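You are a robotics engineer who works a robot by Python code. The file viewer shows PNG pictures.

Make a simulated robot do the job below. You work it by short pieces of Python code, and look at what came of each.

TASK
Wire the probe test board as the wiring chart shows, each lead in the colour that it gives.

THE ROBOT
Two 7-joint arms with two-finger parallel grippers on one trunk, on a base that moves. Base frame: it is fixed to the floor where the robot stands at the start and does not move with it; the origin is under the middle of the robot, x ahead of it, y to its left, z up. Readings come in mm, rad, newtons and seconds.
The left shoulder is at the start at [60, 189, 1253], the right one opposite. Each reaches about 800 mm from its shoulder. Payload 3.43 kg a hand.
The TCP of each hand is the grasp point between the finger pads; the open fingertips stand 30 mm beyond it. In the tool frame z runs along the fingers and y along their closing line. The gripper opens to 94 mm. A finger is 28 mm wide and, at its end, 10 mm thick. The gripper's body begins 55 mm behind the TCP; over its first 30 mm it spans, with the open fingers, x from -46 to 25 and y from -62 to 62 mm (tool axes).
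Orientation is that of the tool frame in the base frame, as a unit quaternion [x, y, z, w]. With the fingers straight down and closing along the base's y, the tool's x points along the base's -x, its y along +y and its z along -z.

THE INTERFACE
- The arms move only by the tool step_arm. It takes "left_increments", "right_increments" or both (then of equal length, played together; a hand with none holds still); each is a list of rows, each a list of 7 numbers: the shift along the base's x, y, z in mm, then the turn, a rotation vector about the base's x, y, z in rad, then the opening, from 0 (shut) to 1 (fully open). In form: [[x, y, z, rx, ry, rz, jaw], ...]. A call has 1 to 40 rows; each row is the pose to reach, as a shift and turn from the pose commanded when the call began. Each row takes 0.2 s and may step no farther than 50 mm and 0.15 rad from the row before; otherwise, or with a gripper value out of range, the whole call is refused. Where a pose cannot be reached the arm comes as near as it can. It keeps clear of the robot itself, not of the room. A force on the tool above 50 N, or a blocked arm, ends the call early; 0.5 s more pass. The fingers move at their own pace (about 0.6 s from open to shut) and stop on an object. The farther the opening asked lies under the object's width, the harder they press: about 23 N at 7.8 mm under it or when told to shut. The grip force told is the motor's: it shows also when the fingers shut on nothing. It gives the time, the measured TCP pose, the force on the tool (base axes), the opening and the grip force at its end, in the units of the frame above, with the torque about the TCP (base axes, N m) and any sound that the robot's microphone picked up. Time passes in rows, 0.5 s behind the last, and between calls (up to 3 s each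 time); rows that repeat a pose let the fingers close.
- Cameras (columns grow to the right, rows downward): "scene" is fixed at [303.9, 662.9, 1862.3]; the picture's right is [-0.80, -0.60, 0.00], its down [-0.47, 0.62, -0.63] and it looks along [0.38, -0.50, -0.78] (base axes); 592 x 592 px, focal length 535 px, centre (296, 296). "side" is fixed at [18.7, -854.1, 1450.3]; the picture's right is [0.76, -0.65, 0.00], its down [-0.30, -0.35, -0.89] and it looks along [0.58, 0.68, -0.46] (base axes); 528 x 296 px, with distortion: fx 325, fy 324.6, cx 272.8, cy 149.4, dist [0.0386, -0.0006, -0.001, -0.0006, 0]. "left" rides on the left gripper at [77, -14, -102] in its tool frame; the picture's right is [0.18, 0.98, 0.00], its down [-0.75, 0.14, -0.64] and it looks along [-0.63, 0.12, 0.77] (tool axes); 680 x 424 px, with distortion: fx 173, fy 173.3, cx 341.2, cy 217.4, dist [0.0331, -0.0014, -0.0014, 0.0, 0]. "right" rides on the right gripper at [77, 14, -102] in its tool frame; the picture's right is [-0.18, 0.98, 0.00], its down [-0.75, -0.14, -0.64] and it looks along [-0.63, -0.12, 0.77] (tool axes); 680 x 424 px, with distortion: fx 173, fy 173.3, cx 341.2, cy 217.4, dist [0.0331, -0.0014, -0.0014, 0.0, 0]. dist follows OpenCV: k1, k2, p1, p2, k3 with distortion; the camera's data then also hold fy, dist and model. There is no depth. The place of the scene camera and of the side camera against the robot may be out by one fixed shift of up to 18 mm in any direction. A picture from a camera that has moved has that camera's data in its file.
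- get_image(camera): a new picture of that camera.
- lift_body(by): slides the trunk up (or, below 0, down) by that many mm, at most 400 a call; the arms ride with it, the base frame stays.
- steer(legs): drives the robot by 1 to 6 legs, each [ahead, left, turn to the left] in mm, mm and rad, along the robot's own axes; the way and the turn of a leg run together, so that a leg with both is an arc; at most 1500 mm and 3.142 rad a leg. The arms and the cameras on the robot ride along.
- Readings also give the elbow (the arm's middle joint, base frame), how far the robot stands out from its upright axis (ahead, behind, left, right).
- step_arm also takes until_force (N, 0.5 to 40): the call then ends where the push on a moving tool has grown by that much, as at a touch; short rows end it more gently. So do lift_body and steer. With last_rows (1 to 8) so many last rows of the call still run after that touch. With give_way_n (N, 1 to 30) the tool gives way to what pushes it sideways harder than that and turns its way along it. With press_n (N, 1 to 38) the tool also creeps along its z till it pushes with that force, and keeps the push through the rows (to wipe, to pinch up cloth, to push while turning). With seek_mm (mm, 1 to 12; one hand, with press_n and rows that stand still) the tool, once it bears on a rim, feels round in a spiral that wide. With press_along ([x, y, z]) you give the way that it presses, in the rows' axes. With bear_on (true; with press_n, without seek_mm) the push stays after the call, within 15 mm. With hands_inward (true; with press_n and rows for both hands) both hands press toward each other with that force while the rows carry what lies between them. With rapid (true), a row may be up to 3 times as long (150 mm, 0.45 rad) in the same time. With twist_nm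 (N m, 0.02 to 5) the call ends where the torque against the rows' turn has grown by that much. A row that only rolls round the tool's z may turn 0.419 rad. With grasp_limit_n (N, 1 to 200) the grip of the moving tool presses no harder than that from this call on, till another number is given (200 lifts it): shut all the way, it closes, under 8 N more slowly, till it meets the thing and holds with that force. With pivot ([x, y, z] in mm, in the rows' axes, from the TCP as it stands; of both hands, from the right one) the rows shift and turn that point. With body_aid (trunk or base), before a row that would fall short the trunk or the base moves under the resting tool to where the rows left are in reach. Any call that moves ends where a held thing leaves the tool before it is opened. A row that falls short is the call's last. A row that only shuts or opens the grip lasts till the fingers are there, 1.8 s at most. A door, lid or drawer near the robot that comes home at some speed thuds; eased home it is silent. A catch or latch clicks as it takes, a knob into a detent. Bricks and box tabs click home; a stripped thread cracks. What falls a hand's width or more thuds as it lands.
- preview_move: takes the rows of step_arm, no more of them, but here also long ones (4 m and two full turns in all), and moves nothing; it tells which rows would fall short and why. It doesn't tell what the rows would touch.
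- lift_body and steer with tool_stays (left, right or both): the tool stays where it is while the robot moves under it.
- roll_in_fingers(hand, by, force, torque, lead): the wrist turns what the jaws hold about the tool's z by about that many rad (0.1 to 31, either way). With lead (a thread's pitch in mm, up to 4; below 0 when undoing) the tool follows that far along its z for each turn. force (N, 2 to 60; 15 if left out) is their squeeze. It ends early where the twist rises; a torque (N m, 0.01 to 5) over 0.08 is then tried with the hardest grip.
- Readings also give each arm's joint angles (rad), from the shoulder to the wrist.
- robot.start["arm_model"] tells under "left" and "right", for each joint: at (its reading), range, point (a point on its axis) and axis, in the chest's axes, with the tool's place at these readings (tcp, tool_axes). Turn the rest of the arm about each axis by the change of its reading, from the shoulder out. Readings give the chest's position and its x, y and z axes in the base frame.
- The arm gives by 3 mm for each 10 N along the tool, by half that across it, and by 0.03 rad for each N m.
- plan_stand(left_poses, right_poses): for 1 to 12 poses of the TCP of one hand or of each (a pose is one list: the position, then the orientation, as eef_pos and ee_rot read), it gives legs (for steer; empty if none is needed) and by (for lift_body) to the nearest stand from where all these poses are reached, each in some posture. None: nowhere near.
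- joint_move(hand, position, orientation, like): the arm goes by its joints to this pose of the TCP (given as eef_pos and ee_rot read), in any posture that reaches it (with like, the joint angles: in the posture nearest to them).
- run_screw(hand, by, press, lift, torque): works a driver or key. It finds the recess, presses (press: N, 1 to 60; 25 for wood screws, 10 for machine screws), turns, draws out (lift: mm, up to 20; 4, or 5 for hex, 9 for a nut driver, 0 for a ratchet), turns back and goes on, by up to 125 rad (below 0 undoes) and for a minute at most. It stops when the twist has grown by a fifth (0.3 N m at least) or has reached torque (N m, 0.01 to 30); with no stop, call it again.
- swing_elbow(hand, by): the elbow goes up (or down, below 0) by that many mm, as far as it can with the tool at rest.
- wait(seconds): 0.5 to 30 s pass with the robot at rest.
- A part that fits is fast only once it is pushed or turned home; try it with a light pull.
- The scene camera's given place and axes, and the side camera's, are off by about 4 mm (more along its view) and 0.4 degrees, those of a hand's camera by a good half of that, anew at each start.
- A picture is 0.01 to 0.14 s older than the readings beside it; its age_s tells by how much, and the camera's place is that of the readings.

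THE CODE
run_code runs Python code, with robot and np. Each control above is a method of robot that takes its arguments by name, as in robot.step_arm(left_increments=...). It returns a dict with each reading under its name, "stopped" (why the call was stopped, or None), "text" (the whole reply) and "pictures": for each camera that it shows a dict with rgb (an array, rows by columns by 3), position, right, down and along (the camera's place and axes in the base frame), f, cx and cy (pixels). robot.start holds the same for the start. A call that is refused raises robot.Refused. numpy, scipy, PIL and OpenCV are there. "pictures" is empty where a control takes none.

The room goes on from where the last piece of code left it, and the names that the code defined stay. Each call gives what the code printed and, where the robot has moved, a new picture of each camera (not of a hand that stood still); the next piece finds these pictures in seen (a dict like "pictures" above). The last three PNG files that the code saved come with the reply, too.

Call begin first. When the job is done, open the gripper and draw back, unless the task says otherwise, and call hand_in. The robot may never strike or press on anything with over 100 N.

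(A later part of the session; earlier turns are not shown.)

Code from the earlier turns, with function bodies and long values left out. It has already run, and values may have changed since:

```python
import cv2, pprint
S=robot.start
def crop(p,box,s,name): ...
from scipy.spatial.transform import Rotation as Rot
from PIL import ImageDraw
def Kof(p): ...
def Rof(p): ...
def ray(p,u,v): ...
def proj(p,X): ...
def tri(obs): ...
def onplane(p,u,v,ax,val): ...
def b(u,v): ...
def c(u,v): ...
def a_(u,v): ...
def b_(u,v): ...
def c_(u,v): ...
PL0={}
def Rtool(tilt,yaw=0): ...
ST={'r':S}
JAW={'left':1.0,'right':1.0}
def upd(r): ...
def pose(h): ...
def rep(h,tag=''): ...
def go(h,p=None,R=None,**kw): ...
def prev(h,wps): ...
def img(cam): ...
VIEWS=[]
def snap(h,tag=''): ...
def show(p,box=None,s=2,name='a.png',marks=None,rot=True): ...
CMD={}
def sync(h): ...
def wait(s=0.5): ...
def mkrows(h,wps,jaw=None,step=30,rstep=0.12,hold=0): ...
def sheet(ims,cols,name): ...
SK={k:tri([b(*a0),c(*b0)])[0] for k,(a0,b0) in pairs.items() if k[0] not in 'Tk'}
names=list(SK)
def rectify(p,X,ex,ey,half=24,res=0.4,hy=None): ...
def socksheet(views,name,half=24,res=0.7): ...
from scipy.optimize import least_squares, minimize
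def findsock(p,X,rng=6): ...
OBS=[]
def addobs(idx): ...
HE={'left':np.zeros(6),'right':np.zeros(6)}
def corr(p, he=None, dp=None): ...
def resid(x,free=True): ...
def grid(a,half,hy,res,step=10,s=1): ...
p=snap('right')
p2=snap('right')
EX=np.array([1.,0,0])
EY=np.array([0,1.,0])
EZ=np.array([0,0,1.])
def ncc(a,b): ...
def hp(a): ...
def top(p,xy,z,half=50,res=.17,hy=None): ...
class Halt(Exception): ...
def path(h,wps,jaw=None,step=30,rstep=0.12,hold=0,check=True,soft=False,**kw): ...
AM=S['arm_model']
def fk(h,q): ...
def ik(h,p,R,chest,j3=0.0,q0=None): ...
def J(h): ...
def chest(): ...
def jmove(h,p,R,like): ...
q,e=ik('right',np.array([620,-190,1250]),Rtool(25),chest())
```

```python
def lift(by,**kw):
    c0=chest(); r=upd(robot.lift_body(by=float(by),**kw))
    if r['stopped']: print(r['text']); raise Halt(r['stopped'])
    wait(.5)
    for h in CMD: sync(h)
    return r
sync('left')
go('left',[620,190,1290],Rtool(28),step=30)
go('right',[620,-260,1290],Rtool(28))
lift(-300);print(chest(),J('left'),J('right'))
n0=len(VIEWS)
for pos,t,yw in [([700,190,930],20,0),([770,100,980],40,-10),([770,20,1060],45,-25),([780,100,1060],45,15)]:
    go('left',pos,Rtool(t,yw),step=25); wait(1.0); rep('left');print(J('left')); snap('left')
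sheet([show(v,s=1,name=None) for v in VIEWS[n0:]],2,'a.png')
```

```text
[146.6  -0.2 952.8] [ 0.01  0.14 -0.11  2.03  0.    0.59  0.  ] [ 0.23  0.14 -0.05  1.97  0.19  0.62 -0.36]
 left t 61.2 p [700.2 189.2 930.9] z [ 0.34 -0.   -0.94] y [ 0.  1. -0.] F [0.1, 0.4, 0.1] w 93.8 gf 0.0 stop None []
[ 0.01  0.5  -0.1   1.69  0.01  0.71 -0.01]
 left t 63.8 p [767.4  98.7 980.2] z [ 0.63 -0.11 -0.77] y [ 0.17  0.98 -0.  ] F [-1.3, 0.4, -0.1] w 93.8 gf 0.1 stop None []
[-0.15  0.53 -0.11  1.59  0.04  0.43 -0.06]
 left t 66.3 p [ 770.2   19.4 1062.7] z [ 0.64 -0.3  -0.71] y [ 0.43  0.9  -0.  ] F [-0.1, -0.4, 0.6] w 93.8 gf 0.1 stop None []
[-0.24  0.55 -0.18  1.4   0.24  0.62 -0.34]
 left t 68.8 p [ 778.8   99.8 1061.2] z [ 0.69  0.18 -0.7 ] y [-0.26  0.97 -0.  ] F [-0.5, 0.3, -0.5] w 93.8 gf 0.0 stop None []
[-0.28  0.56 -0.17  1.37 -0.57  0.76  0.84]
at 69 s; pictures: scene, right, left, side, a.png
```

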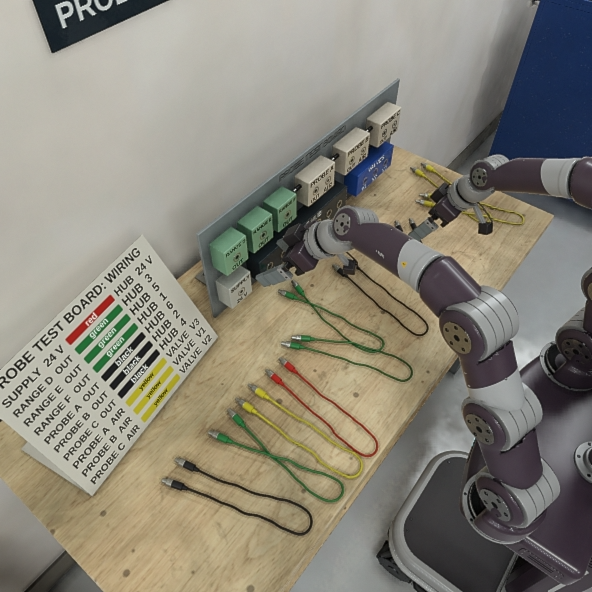

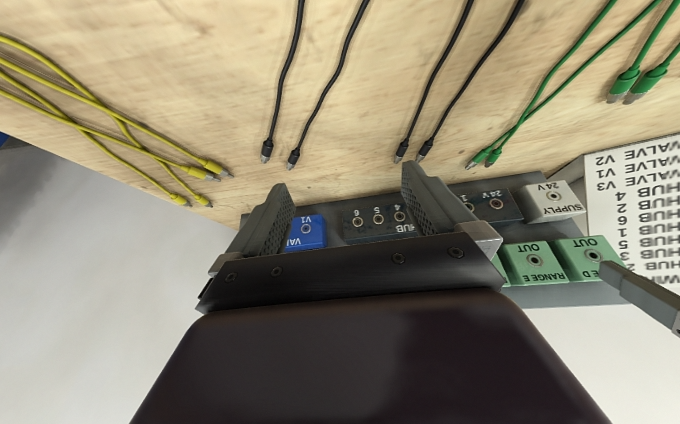

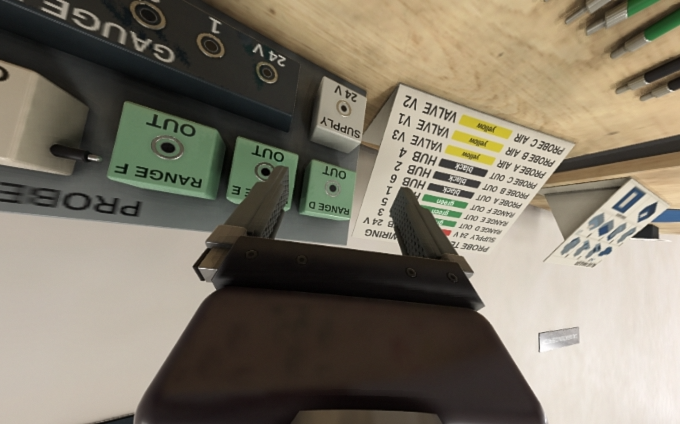

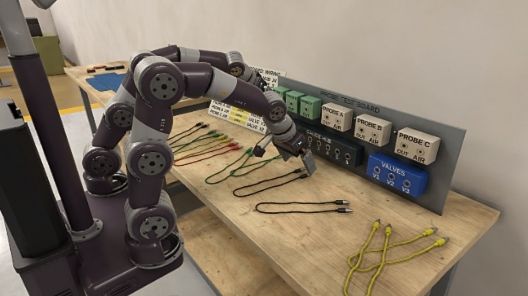

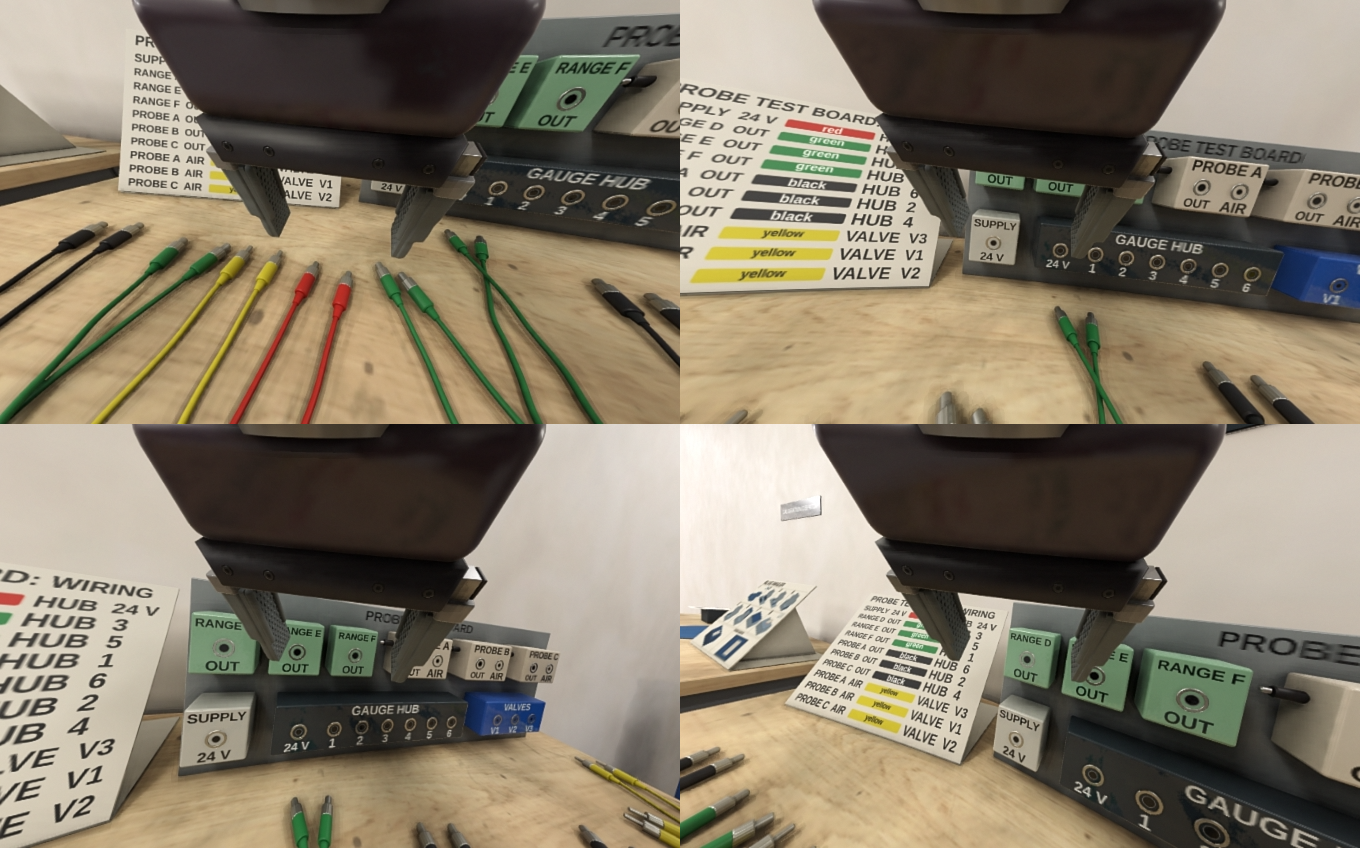

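```python
go('left',[740,200,960],Rtool(25),step=25)
go('left',[770,240,890],Rtool(20),step=25);wait(1);pa=snap('left');print(J('left'))
go('left',[740,190,890],Rtool(20),step=25);wait(1);pb=snap('left')
go('left',[650,190,900],Rtool(15),step=25);wait(1);pc=snap('left')
addobs(range(10,len(VIEWS)));print(len(OBS))
def resid(x):
    he={'right':x[:6],'left':x[6:12]};X=x[12:72].reshape(20,3);dp=x[72:].reshape(-1,6)
    cams=[corr(v,he[v['hand']]+np.r_[0,0,0,dp[i,3:]],dp[i,:3]) for i,v in enumerate(VIEWS)]
    r=[(proj(cams[i],X[names.index(k)])-uv)/0.15 for i,k,uv,s in OBS]
    return np.r_[np.ravel(r),x[:3]/1.5,x[3:6]/0.003,x[6:9]/1.5,x[9:12]/0.003,(dp[:,:3]/0.6).ravel(),(dp[:,3:]/0.001).ravel()]
x0=np.r_[HE['right'],np.zeros(6),np.ravel([SK[k] for k in names]),np.zeros(6*len(VIEWS))]
o=least_squares(resid,x0,loss='soft_l1',x_scale='jac')
print('he',o.x[:3],o.x[3:6]*1000,o.x[6:9],o.x[9:12]*1000,'rms px',np.sqrt(np.mean(o.fun[:2*len(OBS)]**2))*.15)
DP=o.x[72:].reshape(-1,6);print(DP[10:]*[1,1,1,1000,1000,1000])
HE['right']=o.x[:6].copy();HE['left']=o.x[6:12].copy()
for j,k in enumerate(names): SK[k]=o.x[12+3*j:15+3*j].copy()
print(SK['D'],SK['V3'])
for (va,vb,xy) in [(pa,pb,(790,200)),(pa,pc,(790,220)),(pa,pb,(800,100)),(pb,pc,(790,90)),(pb,VIEWS[n0],(780,250)),(p,p2,(700,-215))]:
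    zs=np.arange(815,836,0.5)
    s=[ncc(*[hp(rectify(corr(v),np.array([*xy,z]),EX,EY,22,.5)) for v in (va,vb)]) for z in zs]
    print(xy,zs[np.argmax(s)],max(s))
top(corr(pa),(710,235),832,half=90,res=.14,hy=45).save('a.png')
top(corr(pb),(710,235),832,half=90,res=.14,hy=45).save('b.png')
```

```text
[ 0.11  0.74 -0.07  1.35  0.06  0.76 -0.15]
188
he [-0.36  1.22  3.21] [ 1.07 -1.04 -0.59] [-1.2  -0.41 -3.15] [-1.62 -2.93 -1.57] rms px 0.5677110244758807
[[-0.16  0.06 -0.2  -0.21 -0.32 -1.26]
 [-0.42 -0.03 -0.82  0.28 -0.45 -0.14]
 [ 0.7  -2.57  0.91 -0.96 -0.9  -0.44]
 [ 0.59  0.7   0.19 -0.08  0.89 -0.2 ]
 [-0.6  -0.28  0.08 -0.07 -0.53 -0.08]
 [ 0.58 -0.15  0.2  -0.42  0.23  1.12]
 [-0.75 -0.57 -0.3   0.23 -0.08 -1.07]
 [-0.03 -0.16 -0.1  -0.    0.19 -0.12]
 [ 0.48  0.23  0.04 -0.14  0.47 -0.08]
 [ 0.31  0.37  0.26  0.   -0.56 -0.38]
 [-0.72  0.39 -0.09  0.22 -0.03  0.54]]
[ 880.96  120.5  1020.29] [ 864.38 -485.08  905.83]
(790, 200) 815.5 0.7994882
(790, 220) 821.0 0.8445903
(800, 100) 816.0 0.05102325
(790, 90) 835.5 -0.03392219
(780, 250) 815.0 0.21172515
(700, -215) 824.5 0.94250447
at 77 s; pictures: scene, left, side, a.png, b.png
```

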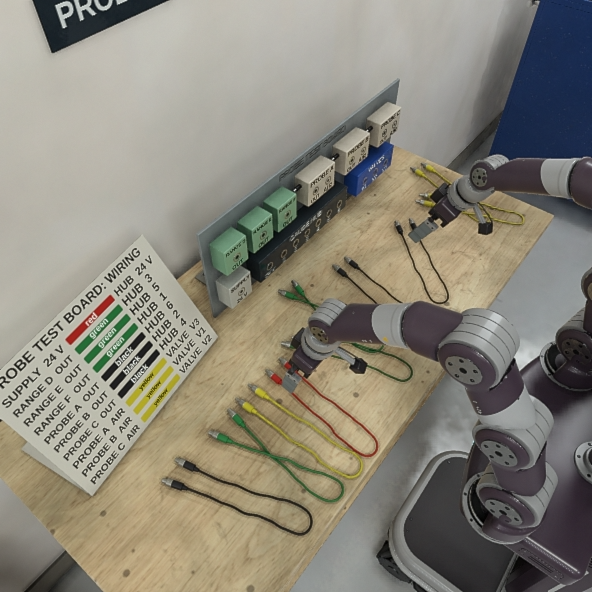

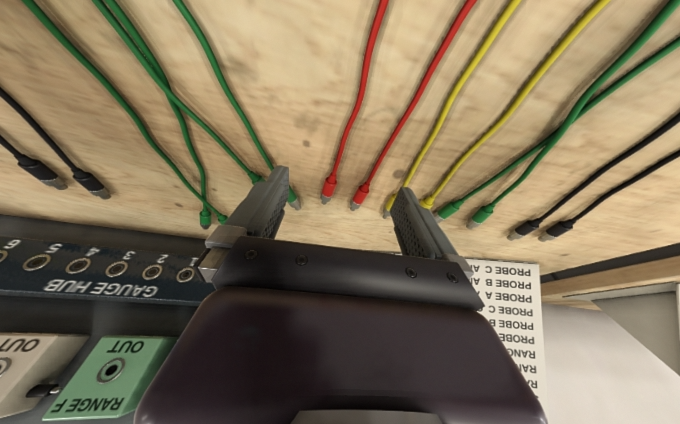

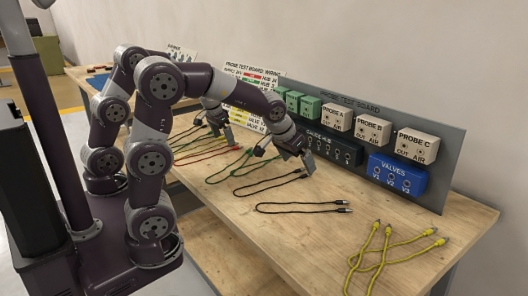

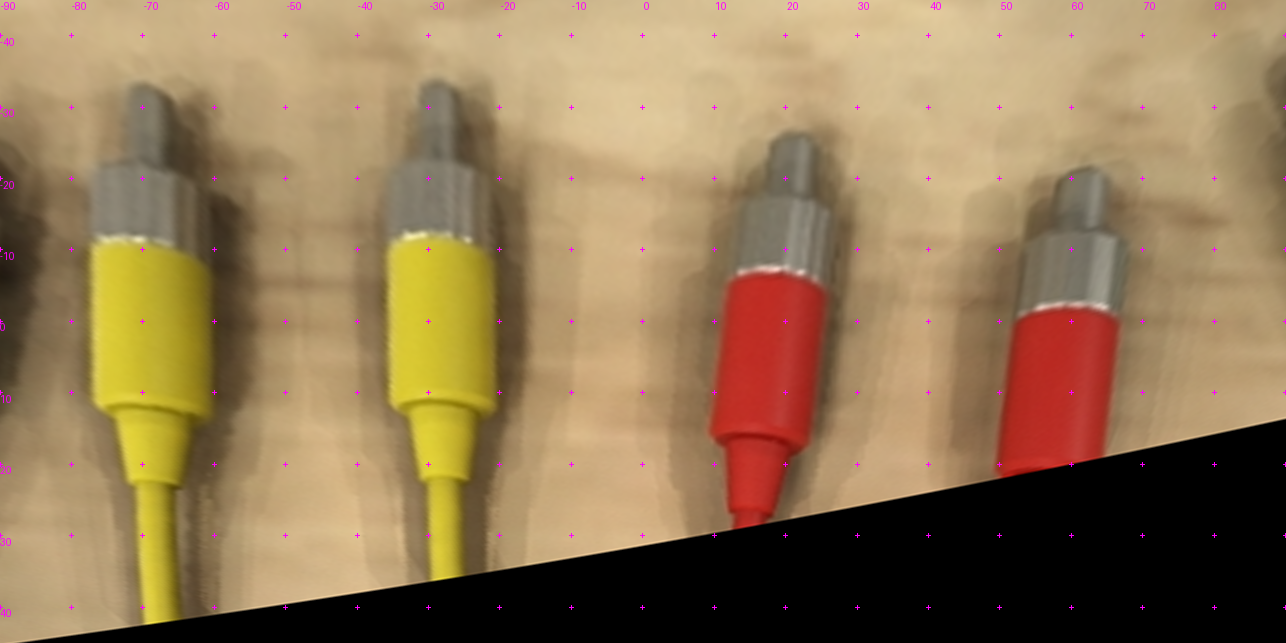

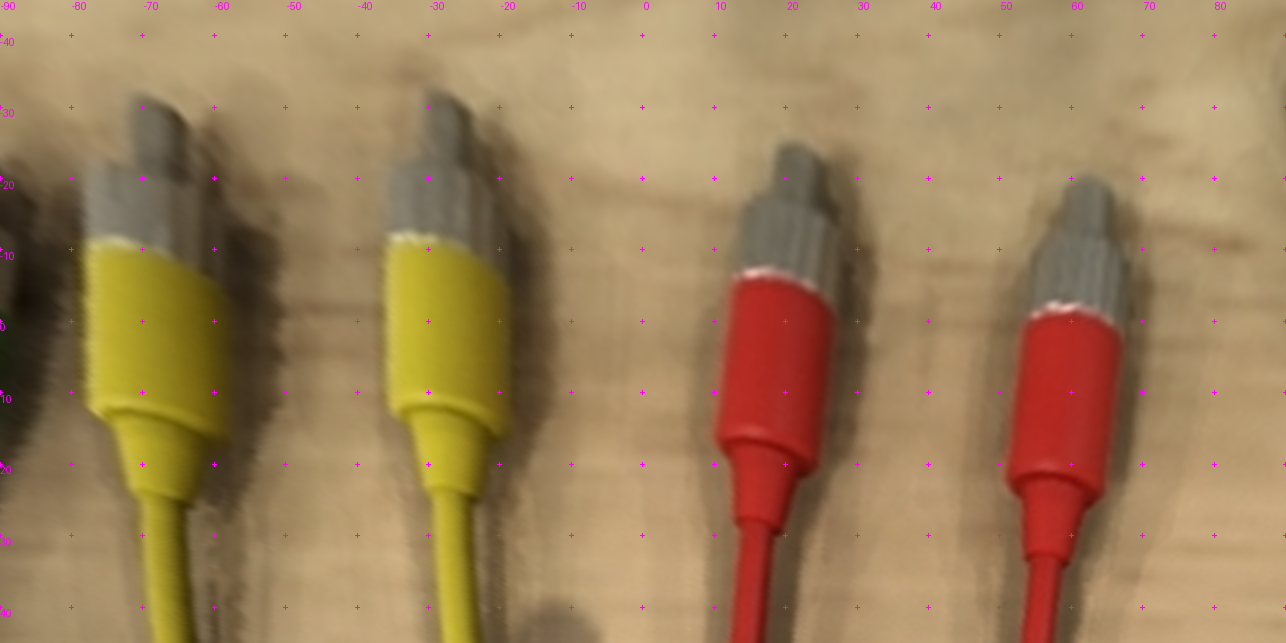

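```python
TILT=35
go('left',[620,250,1010],Rtool(28),step=25)
go('right',[770,-280,900],Rtool(TILT),jaw=0.36,step=25);wait(.5);pd=snap('right')
go('right',[770,-280,866],step=10,hold=3);rep('right');print(J('right'))
r=go('right',[770,-280,846],step=1.0,until_force=3,soft=True);print(r['text'])
r=wait(1);print(r['right_mean force'],r['right_eef_pos']);pe=snap('right')
sync('right');go('right',CMD['right'][0]+[0,0,40],step=15)
show(pe,(240,100,440,260),5,'a.png')
```

```text
right t 83.3 p [ 770.6 -282.4  864. ] z [ 0.57 -0.   -0.82] y [-0.  1. -0.] F [1.0, -0.1, -0.1] w 34.3 gf 0.0 stop None []
[ 0.2   0.64  0.06  1.56  0.4   0.3  -0.56]
time_s: 87.1
left_eef_pos: [620.3, 252.1, 1012.2]
left_ee_rot: [0.0, 0.97, 0.001, 0.243]
left_ft_force: [0.0, -0.6, 0.4]
left_ft_torque: [-0.01, 0.0, -0.03]
left_gripper_width: 93.8
left_gripper_force: 0.1
left_joint angles: [0.199, 0.089, -0.023, 1.906, 0.145, 0.691, -0.286]
left_elbow: [267.2, 199.6, 1263.0]
right_eef_pos: [772.6, -282.3, 852.0]
right_ee_rot: [-0.001, 0.954, -0.001, 0.3]
right_ft_force: [0.6, -0.2, -0.2]
right_ft_torque: [0.01, -0.03, -0.03]
right_gripper_width: 34.2
right_gripper_force: 0.1
right_joint angles: [0.202, 0.66, 0.077, 1.548, 0.433, 0.279, -0.588]
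right_elbow: [430.9, -234.3, 1172.0]
right joints allow a turn about the tool's z of: [3.491, -2.443]
trunk travel left (down, up): [-525.0, 465.0]
robot x, y, heading: [146.3, -0.9, 0.0]
stands out: [655.0, 247.0, 315.0, 332.0]
chest position: [148.0, -1.3, 952.8]
chest axes: [[1.0, -0.0017, -0.0016], [0.0017, 1.0, 0.0001], [0.0016, -0.0001, 1.0]]
stopped in row 16 (right hand): the force on the tool changed by as much as was asked; the commanded pose now lies on the row's line, as far along as the tool got
[-0.12, 0.09, 0.1] [772.6, -282.3, 852.0]
at 89 s; pictures: scene, right, left, side, a.png
```

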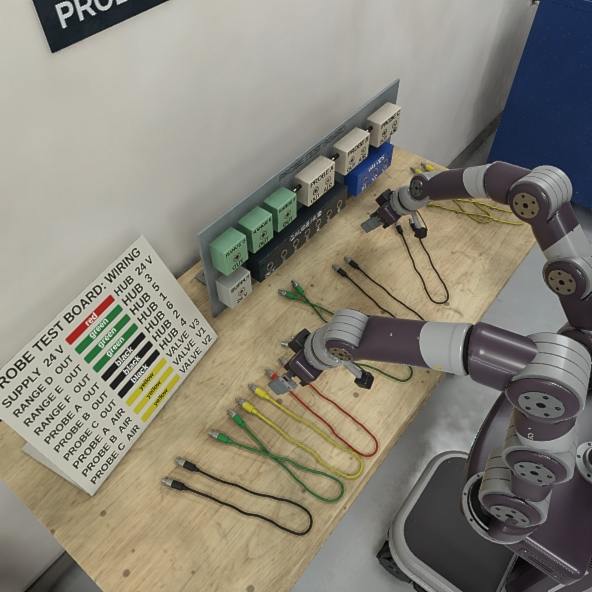

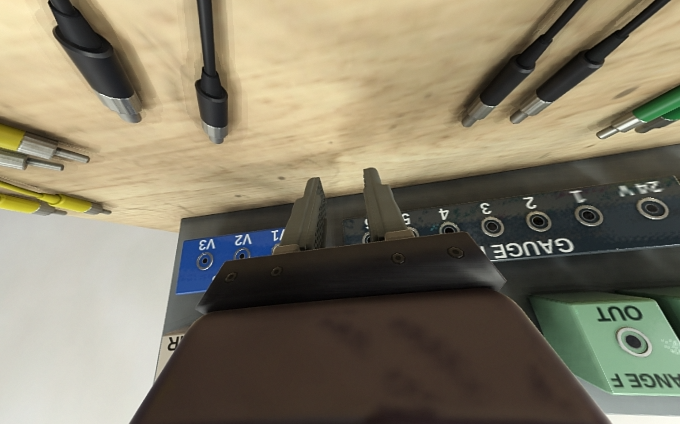

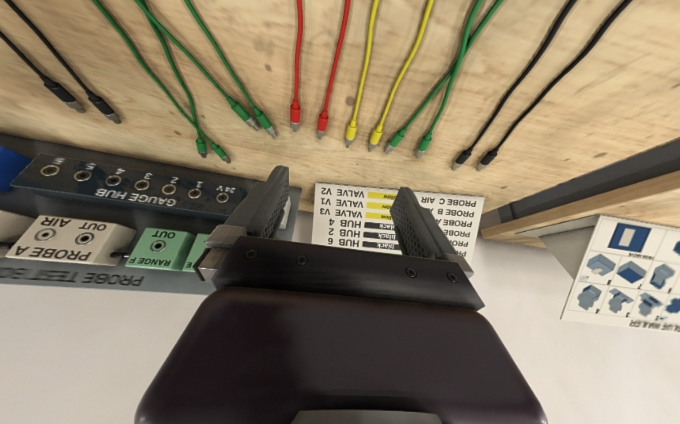

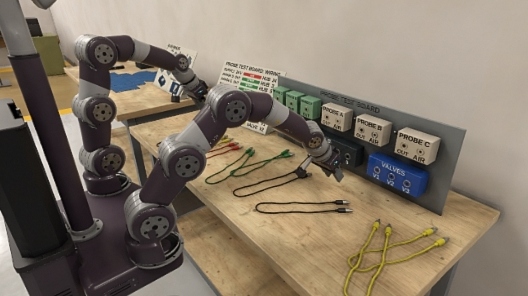

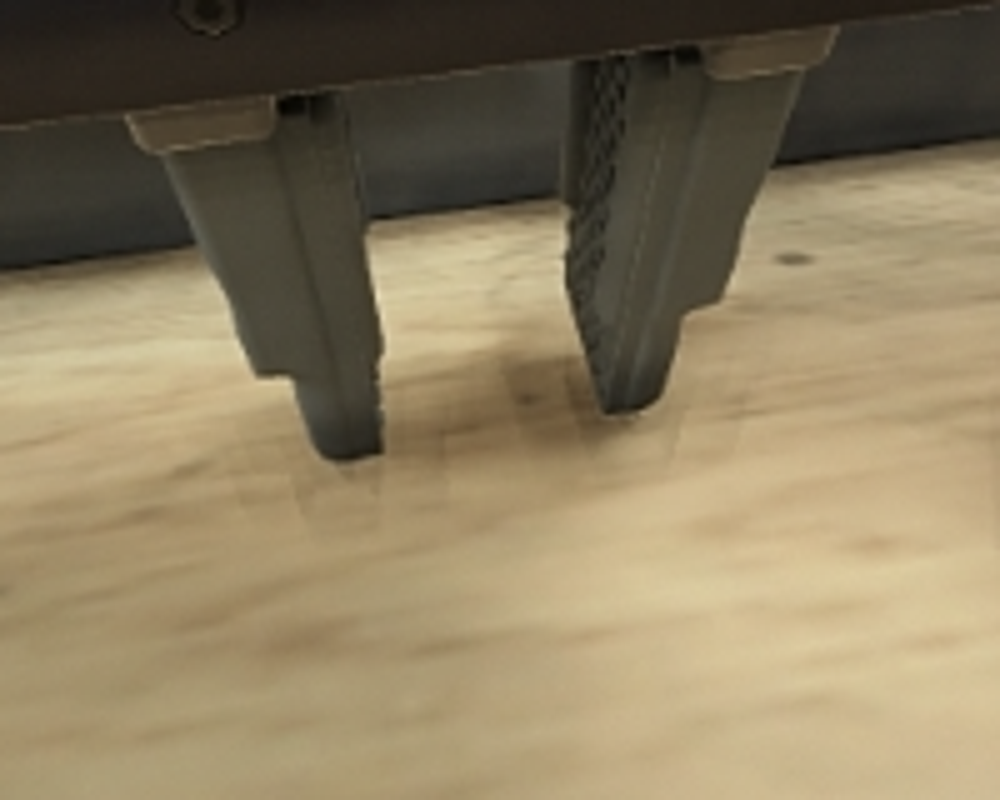

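```python
ZT=820.4; TILT=30
def shoulder(h):
    return chest()+np.array(ST['r']['chest axes']).T@np.array([59.5,188.5 if h=='left' else -189.3,0])
def swing(h,a1,r=410,dz=60):
    s=shoulder(h);p=CMD[h][0];a0=np.degrees(np.arctan2(p[1]-s[1],p[0]-s[0]))
    n=max(1,int(abs(a1-a0)/15))
    path(h,[(s+[r*np.cos(np.radians(a)),r*np.sin(np.radians(a)),dz],Rtool(28,a)) for a in np.linspace(a0,a1,n+1)],step=45)
def drive(x=None,y=None,**kw):
    X,Y,H=ST['r']['robot x, y, heading'];dx=0 if x is None else x-X;dy=0 if y is None else y-Y
    r=upd(robot.steer(legs=[[float(dx*np.cos(H)+dy*np.sin(H)),float(-dx*np.sin(H)+dy*np.cos(H)),float(-H) if abs(H)>0.01 else 0.]],**kw))
    if r['stopped']: print(r['text']); raise Halt(r['stopped'])
    wait(.5)
    for h in CMD: sync(h)
    print('base',ST['r']['robot x, y, heading'])
# plug model: (distance from tip, radius)
def model(col):
    if col=='y': return dict(tip=[(0,2.5),(12,2.5)],nut=[(12,7.6),(23,7.6)],body=[(23,7.8),(47.5,7.8)],boot=[(47.5,5.5),(57.5,3.7)],R=7.8,ins=12,corner=44)
    return dict(tip=[(0,3.5),(10,3.5)],nut=[(10,6.8),(21,6.8)],body=[(21,7),(45.5,7)],boot=[(45.5,4.8),(55.5,3.1)],R=7.0,ins=10,corner=42)
ca=np.linspace(0,2*np.pi,24,endpoint=False)
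def circ(T,d,s,r):
    e1=np.cross(d,EZ);e1/=np.linalg.norm(e1);e2=np.cross(e1,d)
    return T-d*s+r*(np.cos(ca)[:,None]*e1+np.sin(ca)[:,None]*e2)
def hulls(p,T,d,col,parts):
    m=model(col);return [cv2.convexHull(proj(p,np.vstack([circ(T,d,*c) for c in m[k]])).astype('f4'))[:,0] for k in parts]
def like(rgb,col):
    a=rgb.astype('f4')+4;R,G,B=a[...,0],a[...,1],a[...,2]
    L={'y':(0.5-B/G)/0.2,'r':(0.55-G/R)/0.3,'g':(0.75-R/G)/0.4,'k':(85-a.max(2))/40}[col]
    return np.clip(L,-.5,.5)
def dvec(yaw,pitch=0):
    y,p=np.radians([yaw,pitch]);return np.array([np.cos(y)*np.cos(p),np.sin(y)*np.cos(p),np.sin(p)])
def scorer(p,col,T,d,pad=25,s=4):
    H=np.vstack(hulls(p,T,d,col,['body','boot']));x0,y0=np.maximum(H.min(0)-pad,0).astype(int);x1,y1=np.minimum(H.max(0)+pad,[680,424]).astype(int)
    L=like(cv2.resize(p['rgb'][y0:y1,x0:x1],None,fx=s,fy=s,interpolation=cv2.INTER_CUBIC),col)
    def f(T,d):
        m=np.zeros(L.shape,'u1')
        for h in hulls(p,T,d,col,['body','boot']): cv2.fillConvexPoly(m,np.round(((h+.5-[x0,y0])*s-.5)*16).astype('i4'),255,cv2.LINE_AA,4)
        return float((L*m).sum()/255/s/s),m.sum()/255/s/s
    return f
def fitplug(p,col,T,yaw,rng=8,yr=12):
    z=ZT+model(col)['R'];C=np.array([T[0],T[1],z])-dvec(yaw)*35;f=scorer(p,col,C+dvec(yaw)*35,dvec(yaw))
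    def c(x):
        d=dvec(x[2]);return -f(np.array([x[0],x[1],z])+d*35,d)[0]
    g=[(c(x),tuple(x)) for x in ([C[0]+a,C[1]+b_,yaw+e] for a in np.arange(-rng,rng+.1,4) for b_ in np.arange(-rng,rng+.1,4) for e in (-yr,0,yr))]
    x=np.array(min(g)[1])
    for k in (2,.7): x=minimize(c,x,method='Nelder-Mead',options=dict(xatol=.03,fatol=.02,initial_simplex=x+np.vstack([np.zeros(3),np.diag([k,k,2*k])]))).x
    d=dvec(x[2]);T=np.array([x[0],x[1],z])+d*35;sc_,ar=f(T,d)
    return T,x[2],round(2*sc_/ar,2)
def overlay(p,T,d,col,s=5,w=140,hh=110,name=None,marks=None):
    H=hulls(p,T,d,col,['tip','nut','body','boot']);c=np.vstack(H).mean(0).astype(int)
    box=(int(c[0]-w//2),int(c[1]-hh//2),int(c[0]+w//2),int(c[1]+hh//2))
    im=show(p,box,s,None,marks=marks,rot=False);dr=ImageDraw.Draw(im)
    for h in H:
        q=[tuple(x) for x in (h+.5-box[:2])*s];dr.line(q+q[:1],fill=(0,255,255),width=1)
    im=im.rotate(180)
    if name: im.save(name)
    return im
for k,v in (('ra',pb),('rb',pb),('y1b',pb),('ra',pa),('y1b',pa),('y1b',pc),('ra',pc)):
    T,E=PL0[k];T,yw,q=fitplug(corr(v),k[0],T+[4,3,0],np.degrees(np.arctan2(*(T-E)[[1,0]])));print(k,T,yw,q,T-PL0[k][0])
sheet([overlay(corr(v),*(lambda t:(t[0],dvec(t[1])))(fitplug(corr(v),k[0],PL0[k][0]+[4,3,0],0)),k[0],s=4,w=170,hh=170) for k,v in (('ra',pb),('y1b',pb))],2,'a.png')
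go('right',[640,-280,1000],Rtool(TILT),step=25)
swing('left',95)
drive(y=-280)
```

```text
ra [735.54 213.92 827.4 ] -7.0833238531750125 0.86 [  3.52   2.35 -10.6 ]
rb [730.7  172.46 827.4 ] -6.789018317869775 0.87 [  3.46   2.12 -10.6 ]
y1b [741.45 263.73 828.2 ] -0.6927180677398475 0.71 [ 3.9   0.65 -9.8 ]
ra [737.06 213.38 827.4 ] -6.835769018385539 0.88 [  5.04   1.81 -10.6 ]
y1b [742.85 264.34 828.2 ] 0.5351458344494601 0.76 [ 5.31  1.27 -9.8 ]
y1b [752.94 271.67 828.2 ] 12.855139620688359 -0.2 [15.4  8.6 -9.8]
ra [737.11 213.64 827.4 ] -6.839377278640402 0.82 [  5.09   2.07 -10.6 ]
base [146.3, -284.1, -0.001]
at 97 s; pictures: scene, right, left, side, a.png
```

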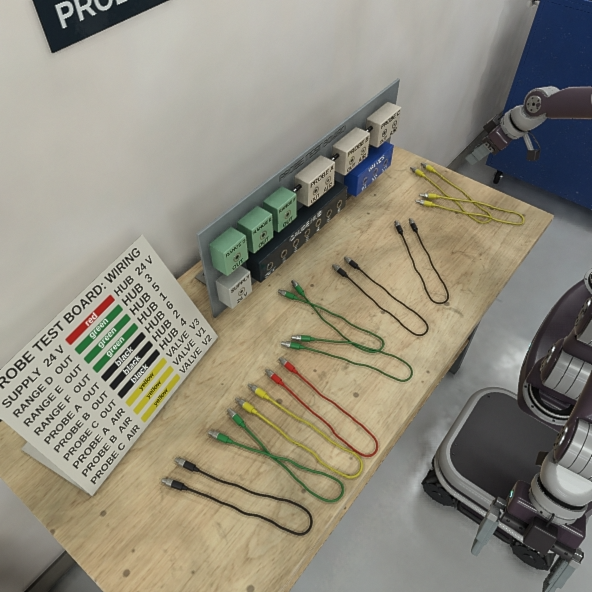

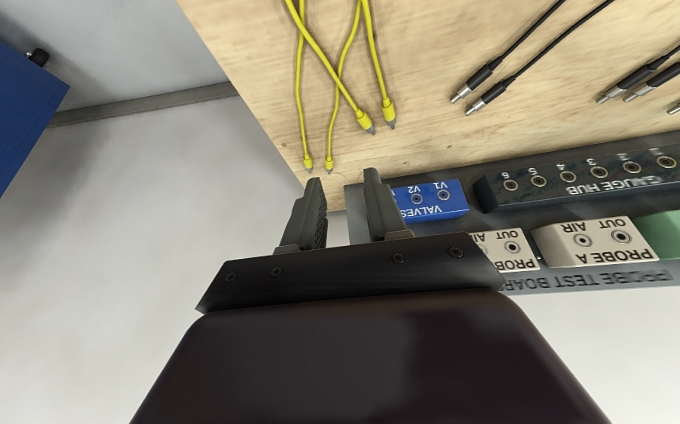

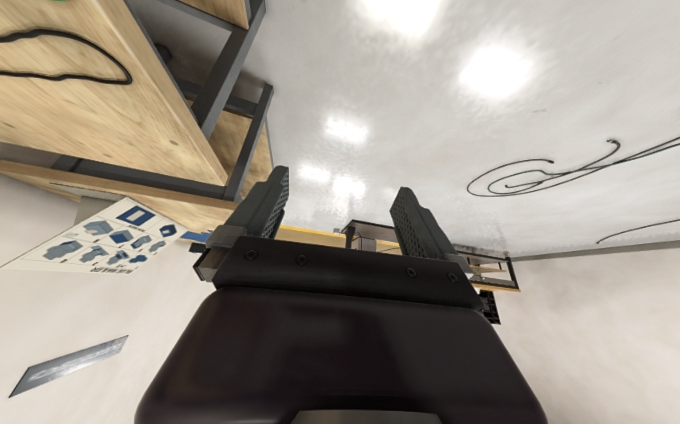

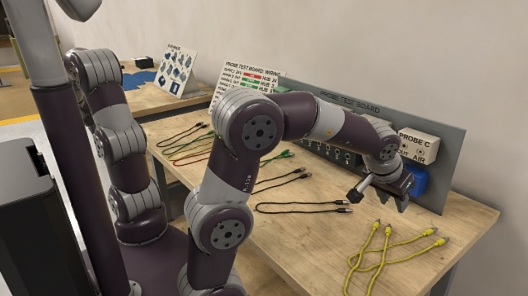

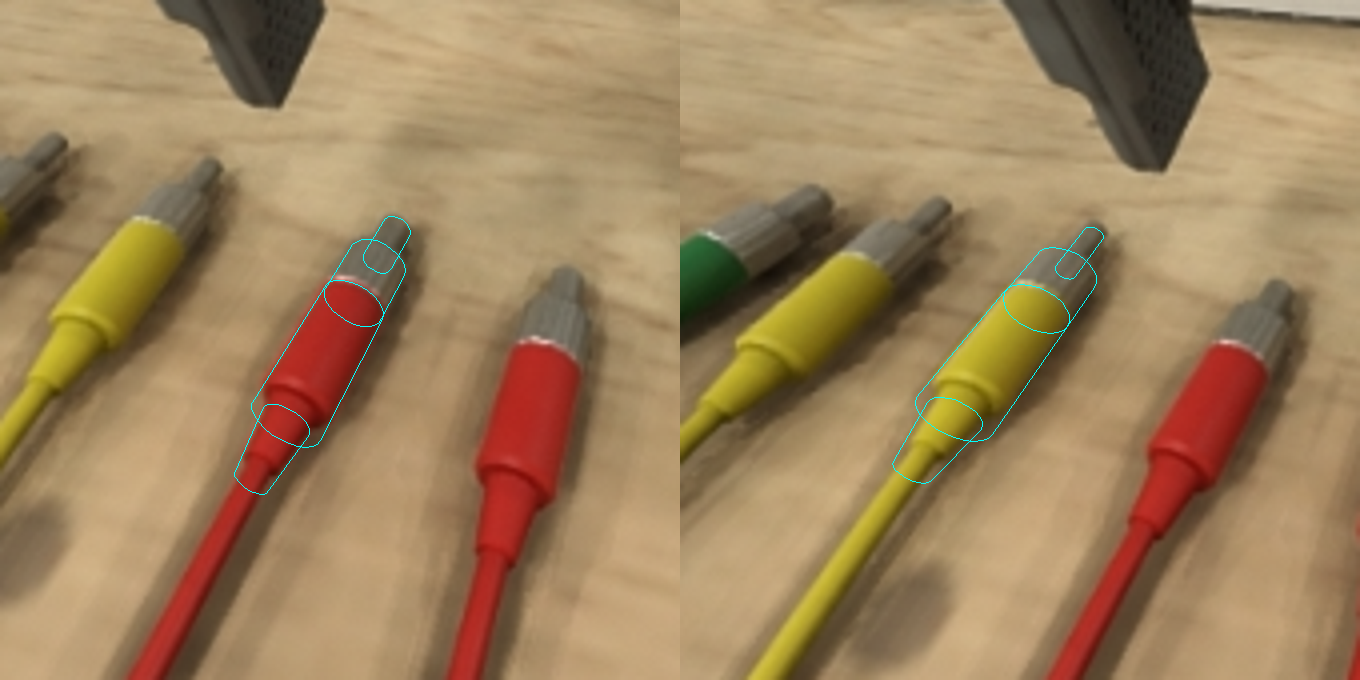

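```python
def model(col):
    if col=='y': return dict(tip=[(0,2.6),(12,2.6)],nut=[(12,7.4),(22,7.4)],body=[(22,7.5),(44,7.5)],boot=[(44,5.3),(54,3.5)],R=7.5,ins=12,corner=41)
    return dict(tip=[(0,3.5),(10,3.5)],nut=[(10,6.8),(20,6.8)],body=[(20,6.8),(42,6.8)],boot=[(42,4.6),(52,3.0)],R=6.9,ins=10,corner=39)
sheet([overlay(corr(v),*(lambda t:(t[0],dvec(t[1])))(fitplug(corr(v),k[0],PL0[k][0]+[4,3,0],0)),k[0],s=4,w=170,hh=130) for k,v in (('ra',pb),('y1b',pb))],2,'a.png')
CORNER=np.array([13.,0,29.])
def grasp_pose(col,T,yaw,clear=1.0,tilt=None):
    R=Rtool(tilt or TILT,yaw);c=np.array([T[0],T[1],ZT+clear])-dvec(yaw)*model(col)['corner']
    return c-R.apply(CORNER),R
def yaw0(k): T,E=PL0[k];return np.degrees(np.arctan2(*(T-E)[[1,0]]))
def hover(h,col,T,yaw,up=35,w=32,rng=8,name='b.png',tilt=None):
    p,R=grasp_pose(col,T,yaw,tilt=tilt)
    go(h,p+[0,0,up],R,jaw=w/94,step=25,hold=2);wait(.5);v=corr(snap(h))
    T2,y2,q=fitplug(v,col,T,yaw,rng);print('fit',T2,round(y2,1),q,'J',J(h))
    if name: overlay(v,T2,dvec(y2),col,s=4,w=220,hh=150,name=name)
    return T2,y2
T,yw=hover('right','y',PL0['y2a'][0]+[3,2,0],yaw0('y2a'))
```

```text
fit [ 744.2  -480.52  827.9 ] 17.5 0.82 J [ 0.14  0.43  0.13  1.72  0.56  0.47 -0.95]
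at 100 s; pictures: scene, right, side, a.png, b.png
```

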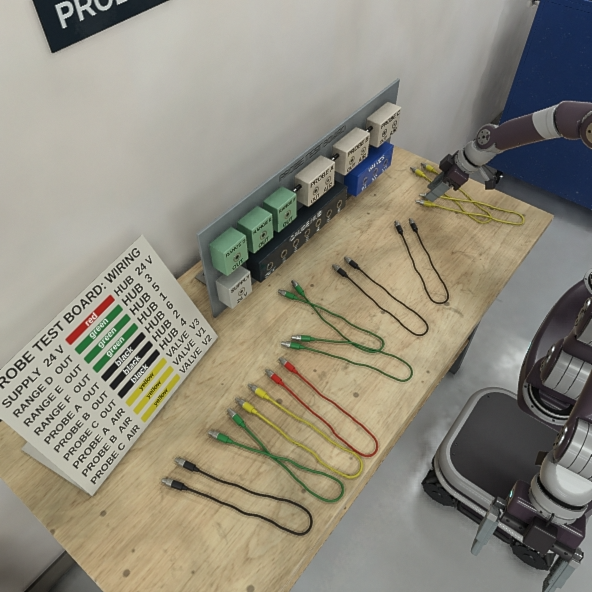

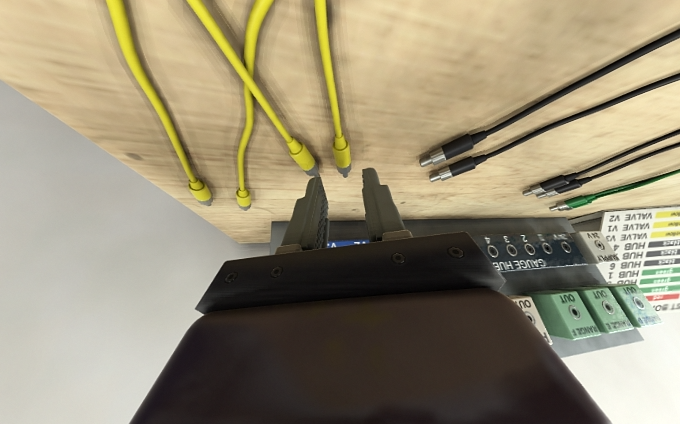

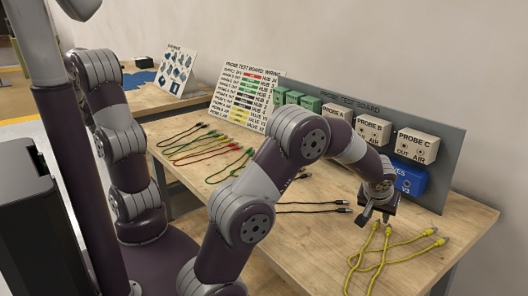

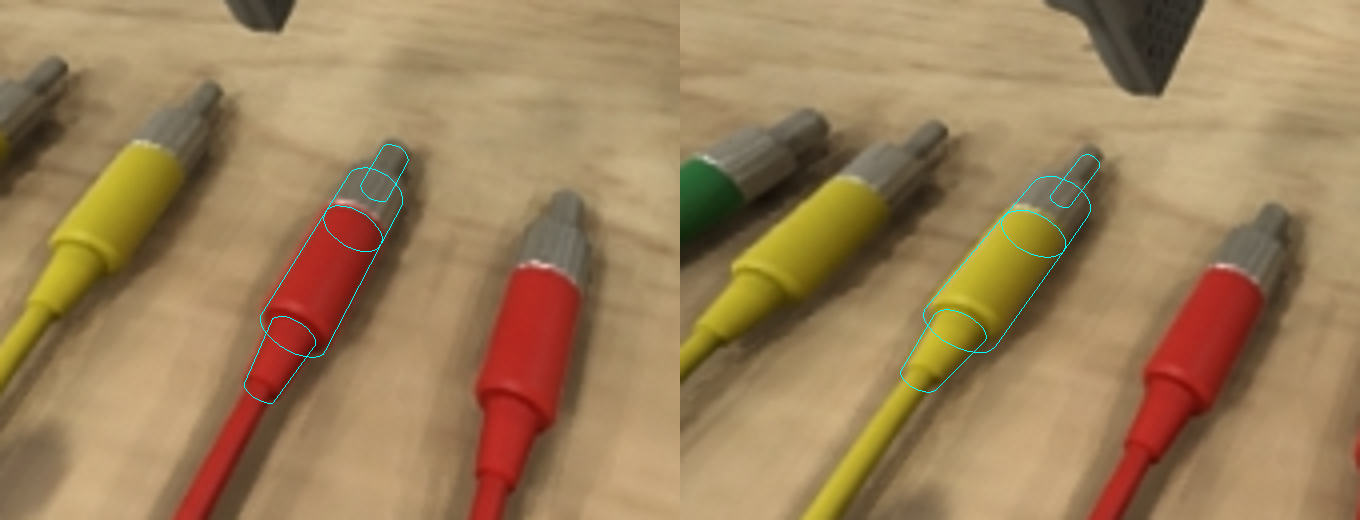

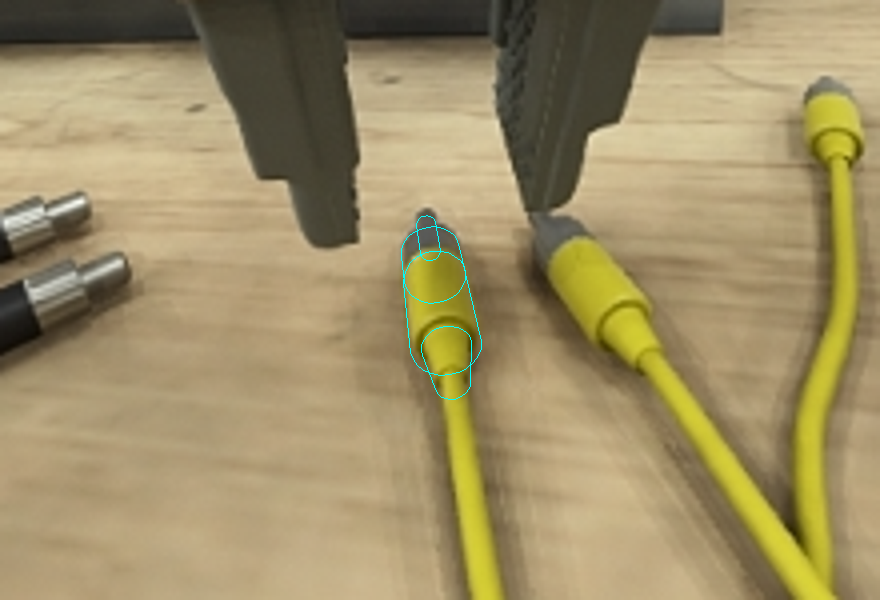

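```python
def model(col):
    if col=='y': return dict(tip=[(0,2.6),(13,2.6)],nut=[(13,7.3),(23.5,7.3)],body=[(23.5,7.3),(44.5,7.3)],boot=[(44.5,5.1),(54,3.3)],R=7.5,ins=12,corner=41.5)
    return dict(tip=[(0,3.5),(11,3.5)],nut=[(11,6.7),(21.5,6.7)],body=[(21.5,6.7),(42.5,6.7)],boot=[(42.5,4.5),(52,2.9)],R=6.9,ins=10,corner=39.5)
def servo(h,p,R,**kw):
    # move so that the measured pose becomes p,R
    pm,Rm=pose(h);pc,Rc=CMD[h]
    return go(h,pc+(p-pm),R*Rm.inv()*Rc,check=False,**kw)
HELD={}
def pick(h,col,T,yaw,w=26,tilt=None,name='a.png',first=20):
    p,R=grasp_pose(col,T,yaw,tilt=tilt)
    servo(h,p+[0,0,first],R,jaw=w/94,step=10,hold=3);wait(.5);v=corr(snap(h))
    T,yaw,q=fitplug(v,col,T,yaw,4,6);print('fit',T,round(yaw,1),q)
    if q<0.55: overlay(v,T,dvec(yaw),col,name=name); raise Halt('bad fit')
    p,R=grasp_pose(col,T,yaw,tilt=tilt)
    servo(h,p+[0,0,first-3],R,step=5,hold=2)
    r=go(h,CMD[h][0]+[0,0,-(first-3)+5],step=3,until_force=3,soft=True,check=False)
    if not r['stopped']: r=go(h,CMD[h][0]+[0,0,-9],step=.8,until_force=2.5,soft=True,check=False)
    wait(.5);v0=corr(snap(h));dz=pose(h)[0][2]-p[2];print('touch',bool(r['stopped']),'off',pose(h)[0]-p,ST['r'][h+'_mean force'])
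    if dz>2.5: overlay(v0,T,dvec(yaw),col,name=name); raise Halt('touched too high')
    go(h,jaw=0,hold=3,check=False);wait(.5);v1=corr(snap(h));rep(h,'shut')
    pm,Rm=pose(h)
    # the plug lies on the fingers' middle plane, level, at its radius over the table
    Tt=Rm.inv().apply(T-pm);Tt[1]=0
    Tt2=Rm.apply(Tt);cz=Rm.apply(CORNER)[2]
    Tt2[2]=cz+model(col)['R']-0.3;Tt=Rm.inv().apply(Tt2);Tt[1]=0
    dt=Rm.inv().apply(dvec(yaw));dt[1]=0;dt/=np.linalg.norm(dt)
    HELD[h]=dict(col=col,T=Tt,d=dt,v=v1)
    go(h,CMD[h][0]+[0,0,30],step=10,hold=2,check=False);wait(.5);v2=corr(snap(h));rep(h,'lifted')
    sheet([overlay(v0,T,dvec(yaw),col,s=4,w=110,hh=110),ovheld(h,v1),ovheld(h,v2)],3,name)
def heldw(h,v=None):
    pm,Rm=pose(h) if v is None else (v['tcp'],v['Rt']);H=HELD[h];return pm+Rm.apply(H['T']),Rm.apply(H['d'])
def ovheld(h,v,s=4,w=110,hh=110,**kw): return overlay(v,*heldw(h,v),HELD[h]['col'],s=s,w=w,hh=hh,**kw)
pick('right','y',T,yw)
```

```text
fit [ 745.69 -478.93  827.9 ] 18.2 0.87
touch True off [-0.08 -0.21 -0.21] [-0.69, -1.53, 1.95]
shut right t 108.1 p [ 703.5 -492.6  852.7] z [ 0.48  0.15 -0.86] y [-0.31  0.95 -0.01] F [0.4, 0.3, 1.1] w 13.5 gf 22.7 stop None []
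lifted right t 109.7 p [ 702.7 -495.3  881.3] z [ 0.48  0.15 -0.86] y [-0.31  0.95 -0.01] F [0.8, 0.2, -0.1] w 13.5 gf 23.2 stop None []
at 110 s; pictures: scene, right, side, a.png
```

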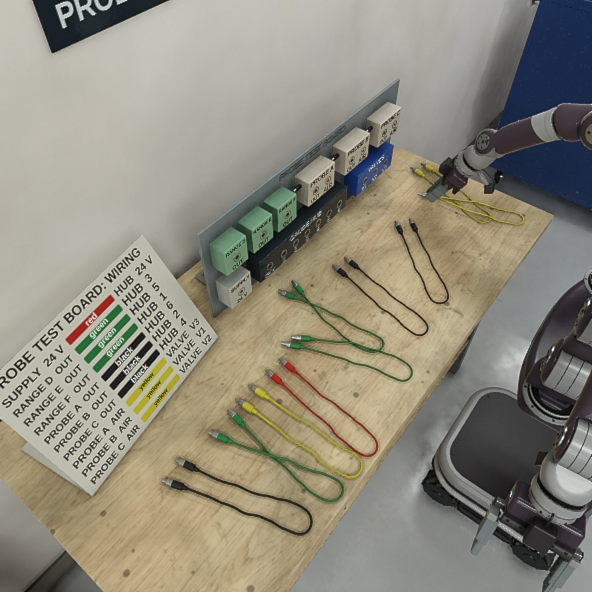

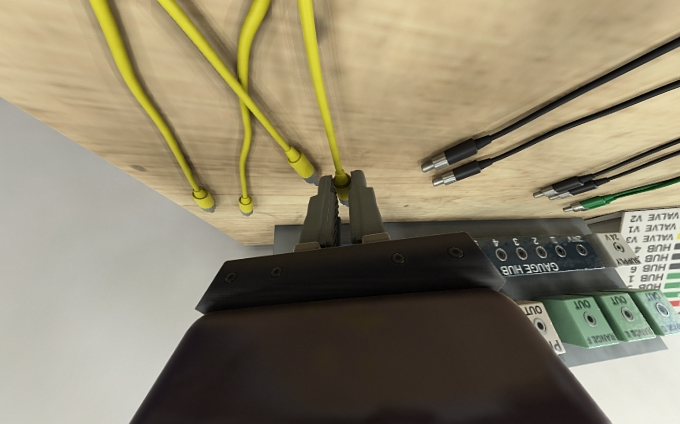

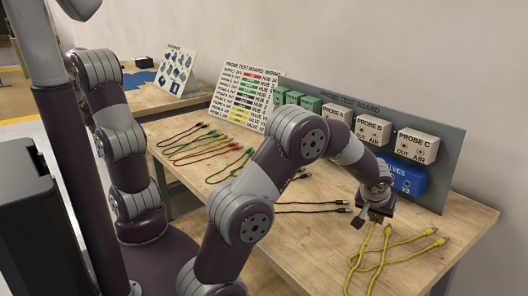

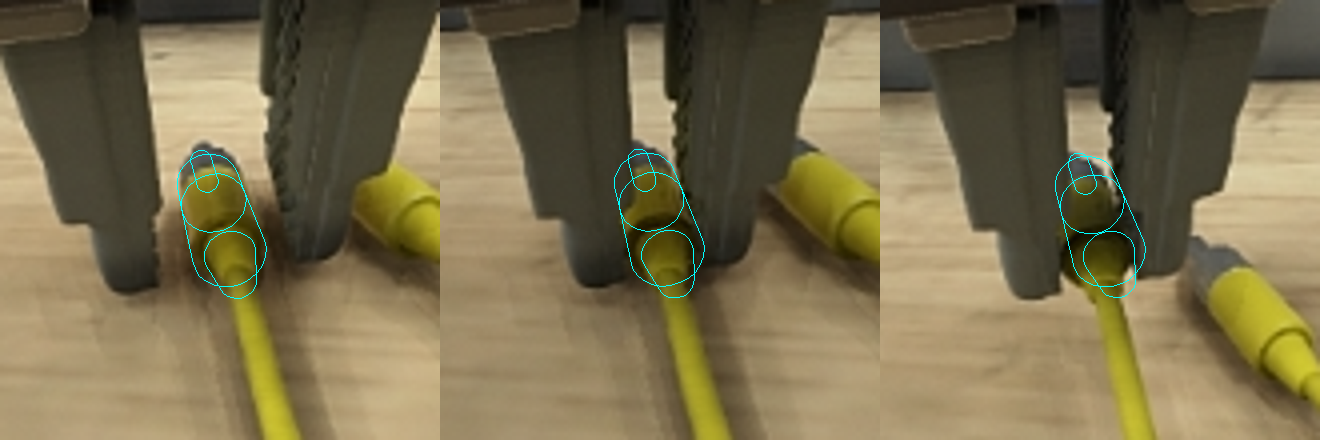

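```python
for v in VIEWS[:6]+VIEWS[-6:]:
    M=v['Rt'].as_matrix();print(v['hand'],M.T@(v['position']-v['tcp']),(M.T@v['along']).round(4).tolist(),(M.T@v['right']).round(4).tolist())
for i in range(3):
    wait(.5);print(pose('right')[0],img('right')['position'])
sheet([show(v,(290,140,390,240),4,None) for v in VIEWS[-3:]],3,'a.png')
```

```text
right [  76.89   14.59 -102.58] [-0.628, -0.1196, 0.769] [-0.1853, 0.9827, 0.0015]
right [  76.54   13.4  -103.81] [-0.6312, -0.1204, 0.7662] [-0.1848, 0.9828, 0.0023]
right [  78.6    12.3  -103.17] [-0.6309, -0.1178, 0.7669] [-0.1839, 0.9829, -0.0002]
right [  76.88   13.92 -101.48] [-0.6317, -0.1178, 0.7662] [-0.1842, 0.9829, -0.0008]
right [  78.64   12.66 -101.84] [-0.6324, -0.1202, 0.7652] [-0.1866, 0.9824, 0.0002]
right [  78.32   14.49 -103.2 ] [-0.6309, -0.1181, 0.7668] [-0.1835, 0.9831, 0.0005]
right [  77.31   14.66 -102.54] [-0.6312, -0.1172, 0.7668] [-0.184, 0.9829, -0.0012]
right [  78.83   13.93 -102.46] [-0.6306, -0.1176, 0.7672] [-0.1827, 0.9832, 0.0005]
right [  77.79   15.14 -101.38] [-0.6311, -0.1178, 0.7667] [-0.1825, 0.9833, 0.0009]
right [  76.97   13.75 -103.43] [-0.6318, -0.1171, 0.7663] [-0.1831, 0.9832, -0.0007]
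right [  76.97   13.75 -103.43] [-0.6319, -0.1174, 0.7662] [-0.1833, 0.9831, -0.0005]
right [  78.71   15.39 -102.72] [-0.6315, -0.119, 0.7662] [-0.185, 0.9827, 0.0002]
[ 702.7 -495.2  881.3] [ 584.1 -517.4  930.6]
[ 702.7 -495.3  881.3] [ 584.1 -517.4  930.6]
[ 702.7 -495.3  881.3] [ 584.1 -517.4  930.6]
at 111 s; pictures: scene, side, a.png
```

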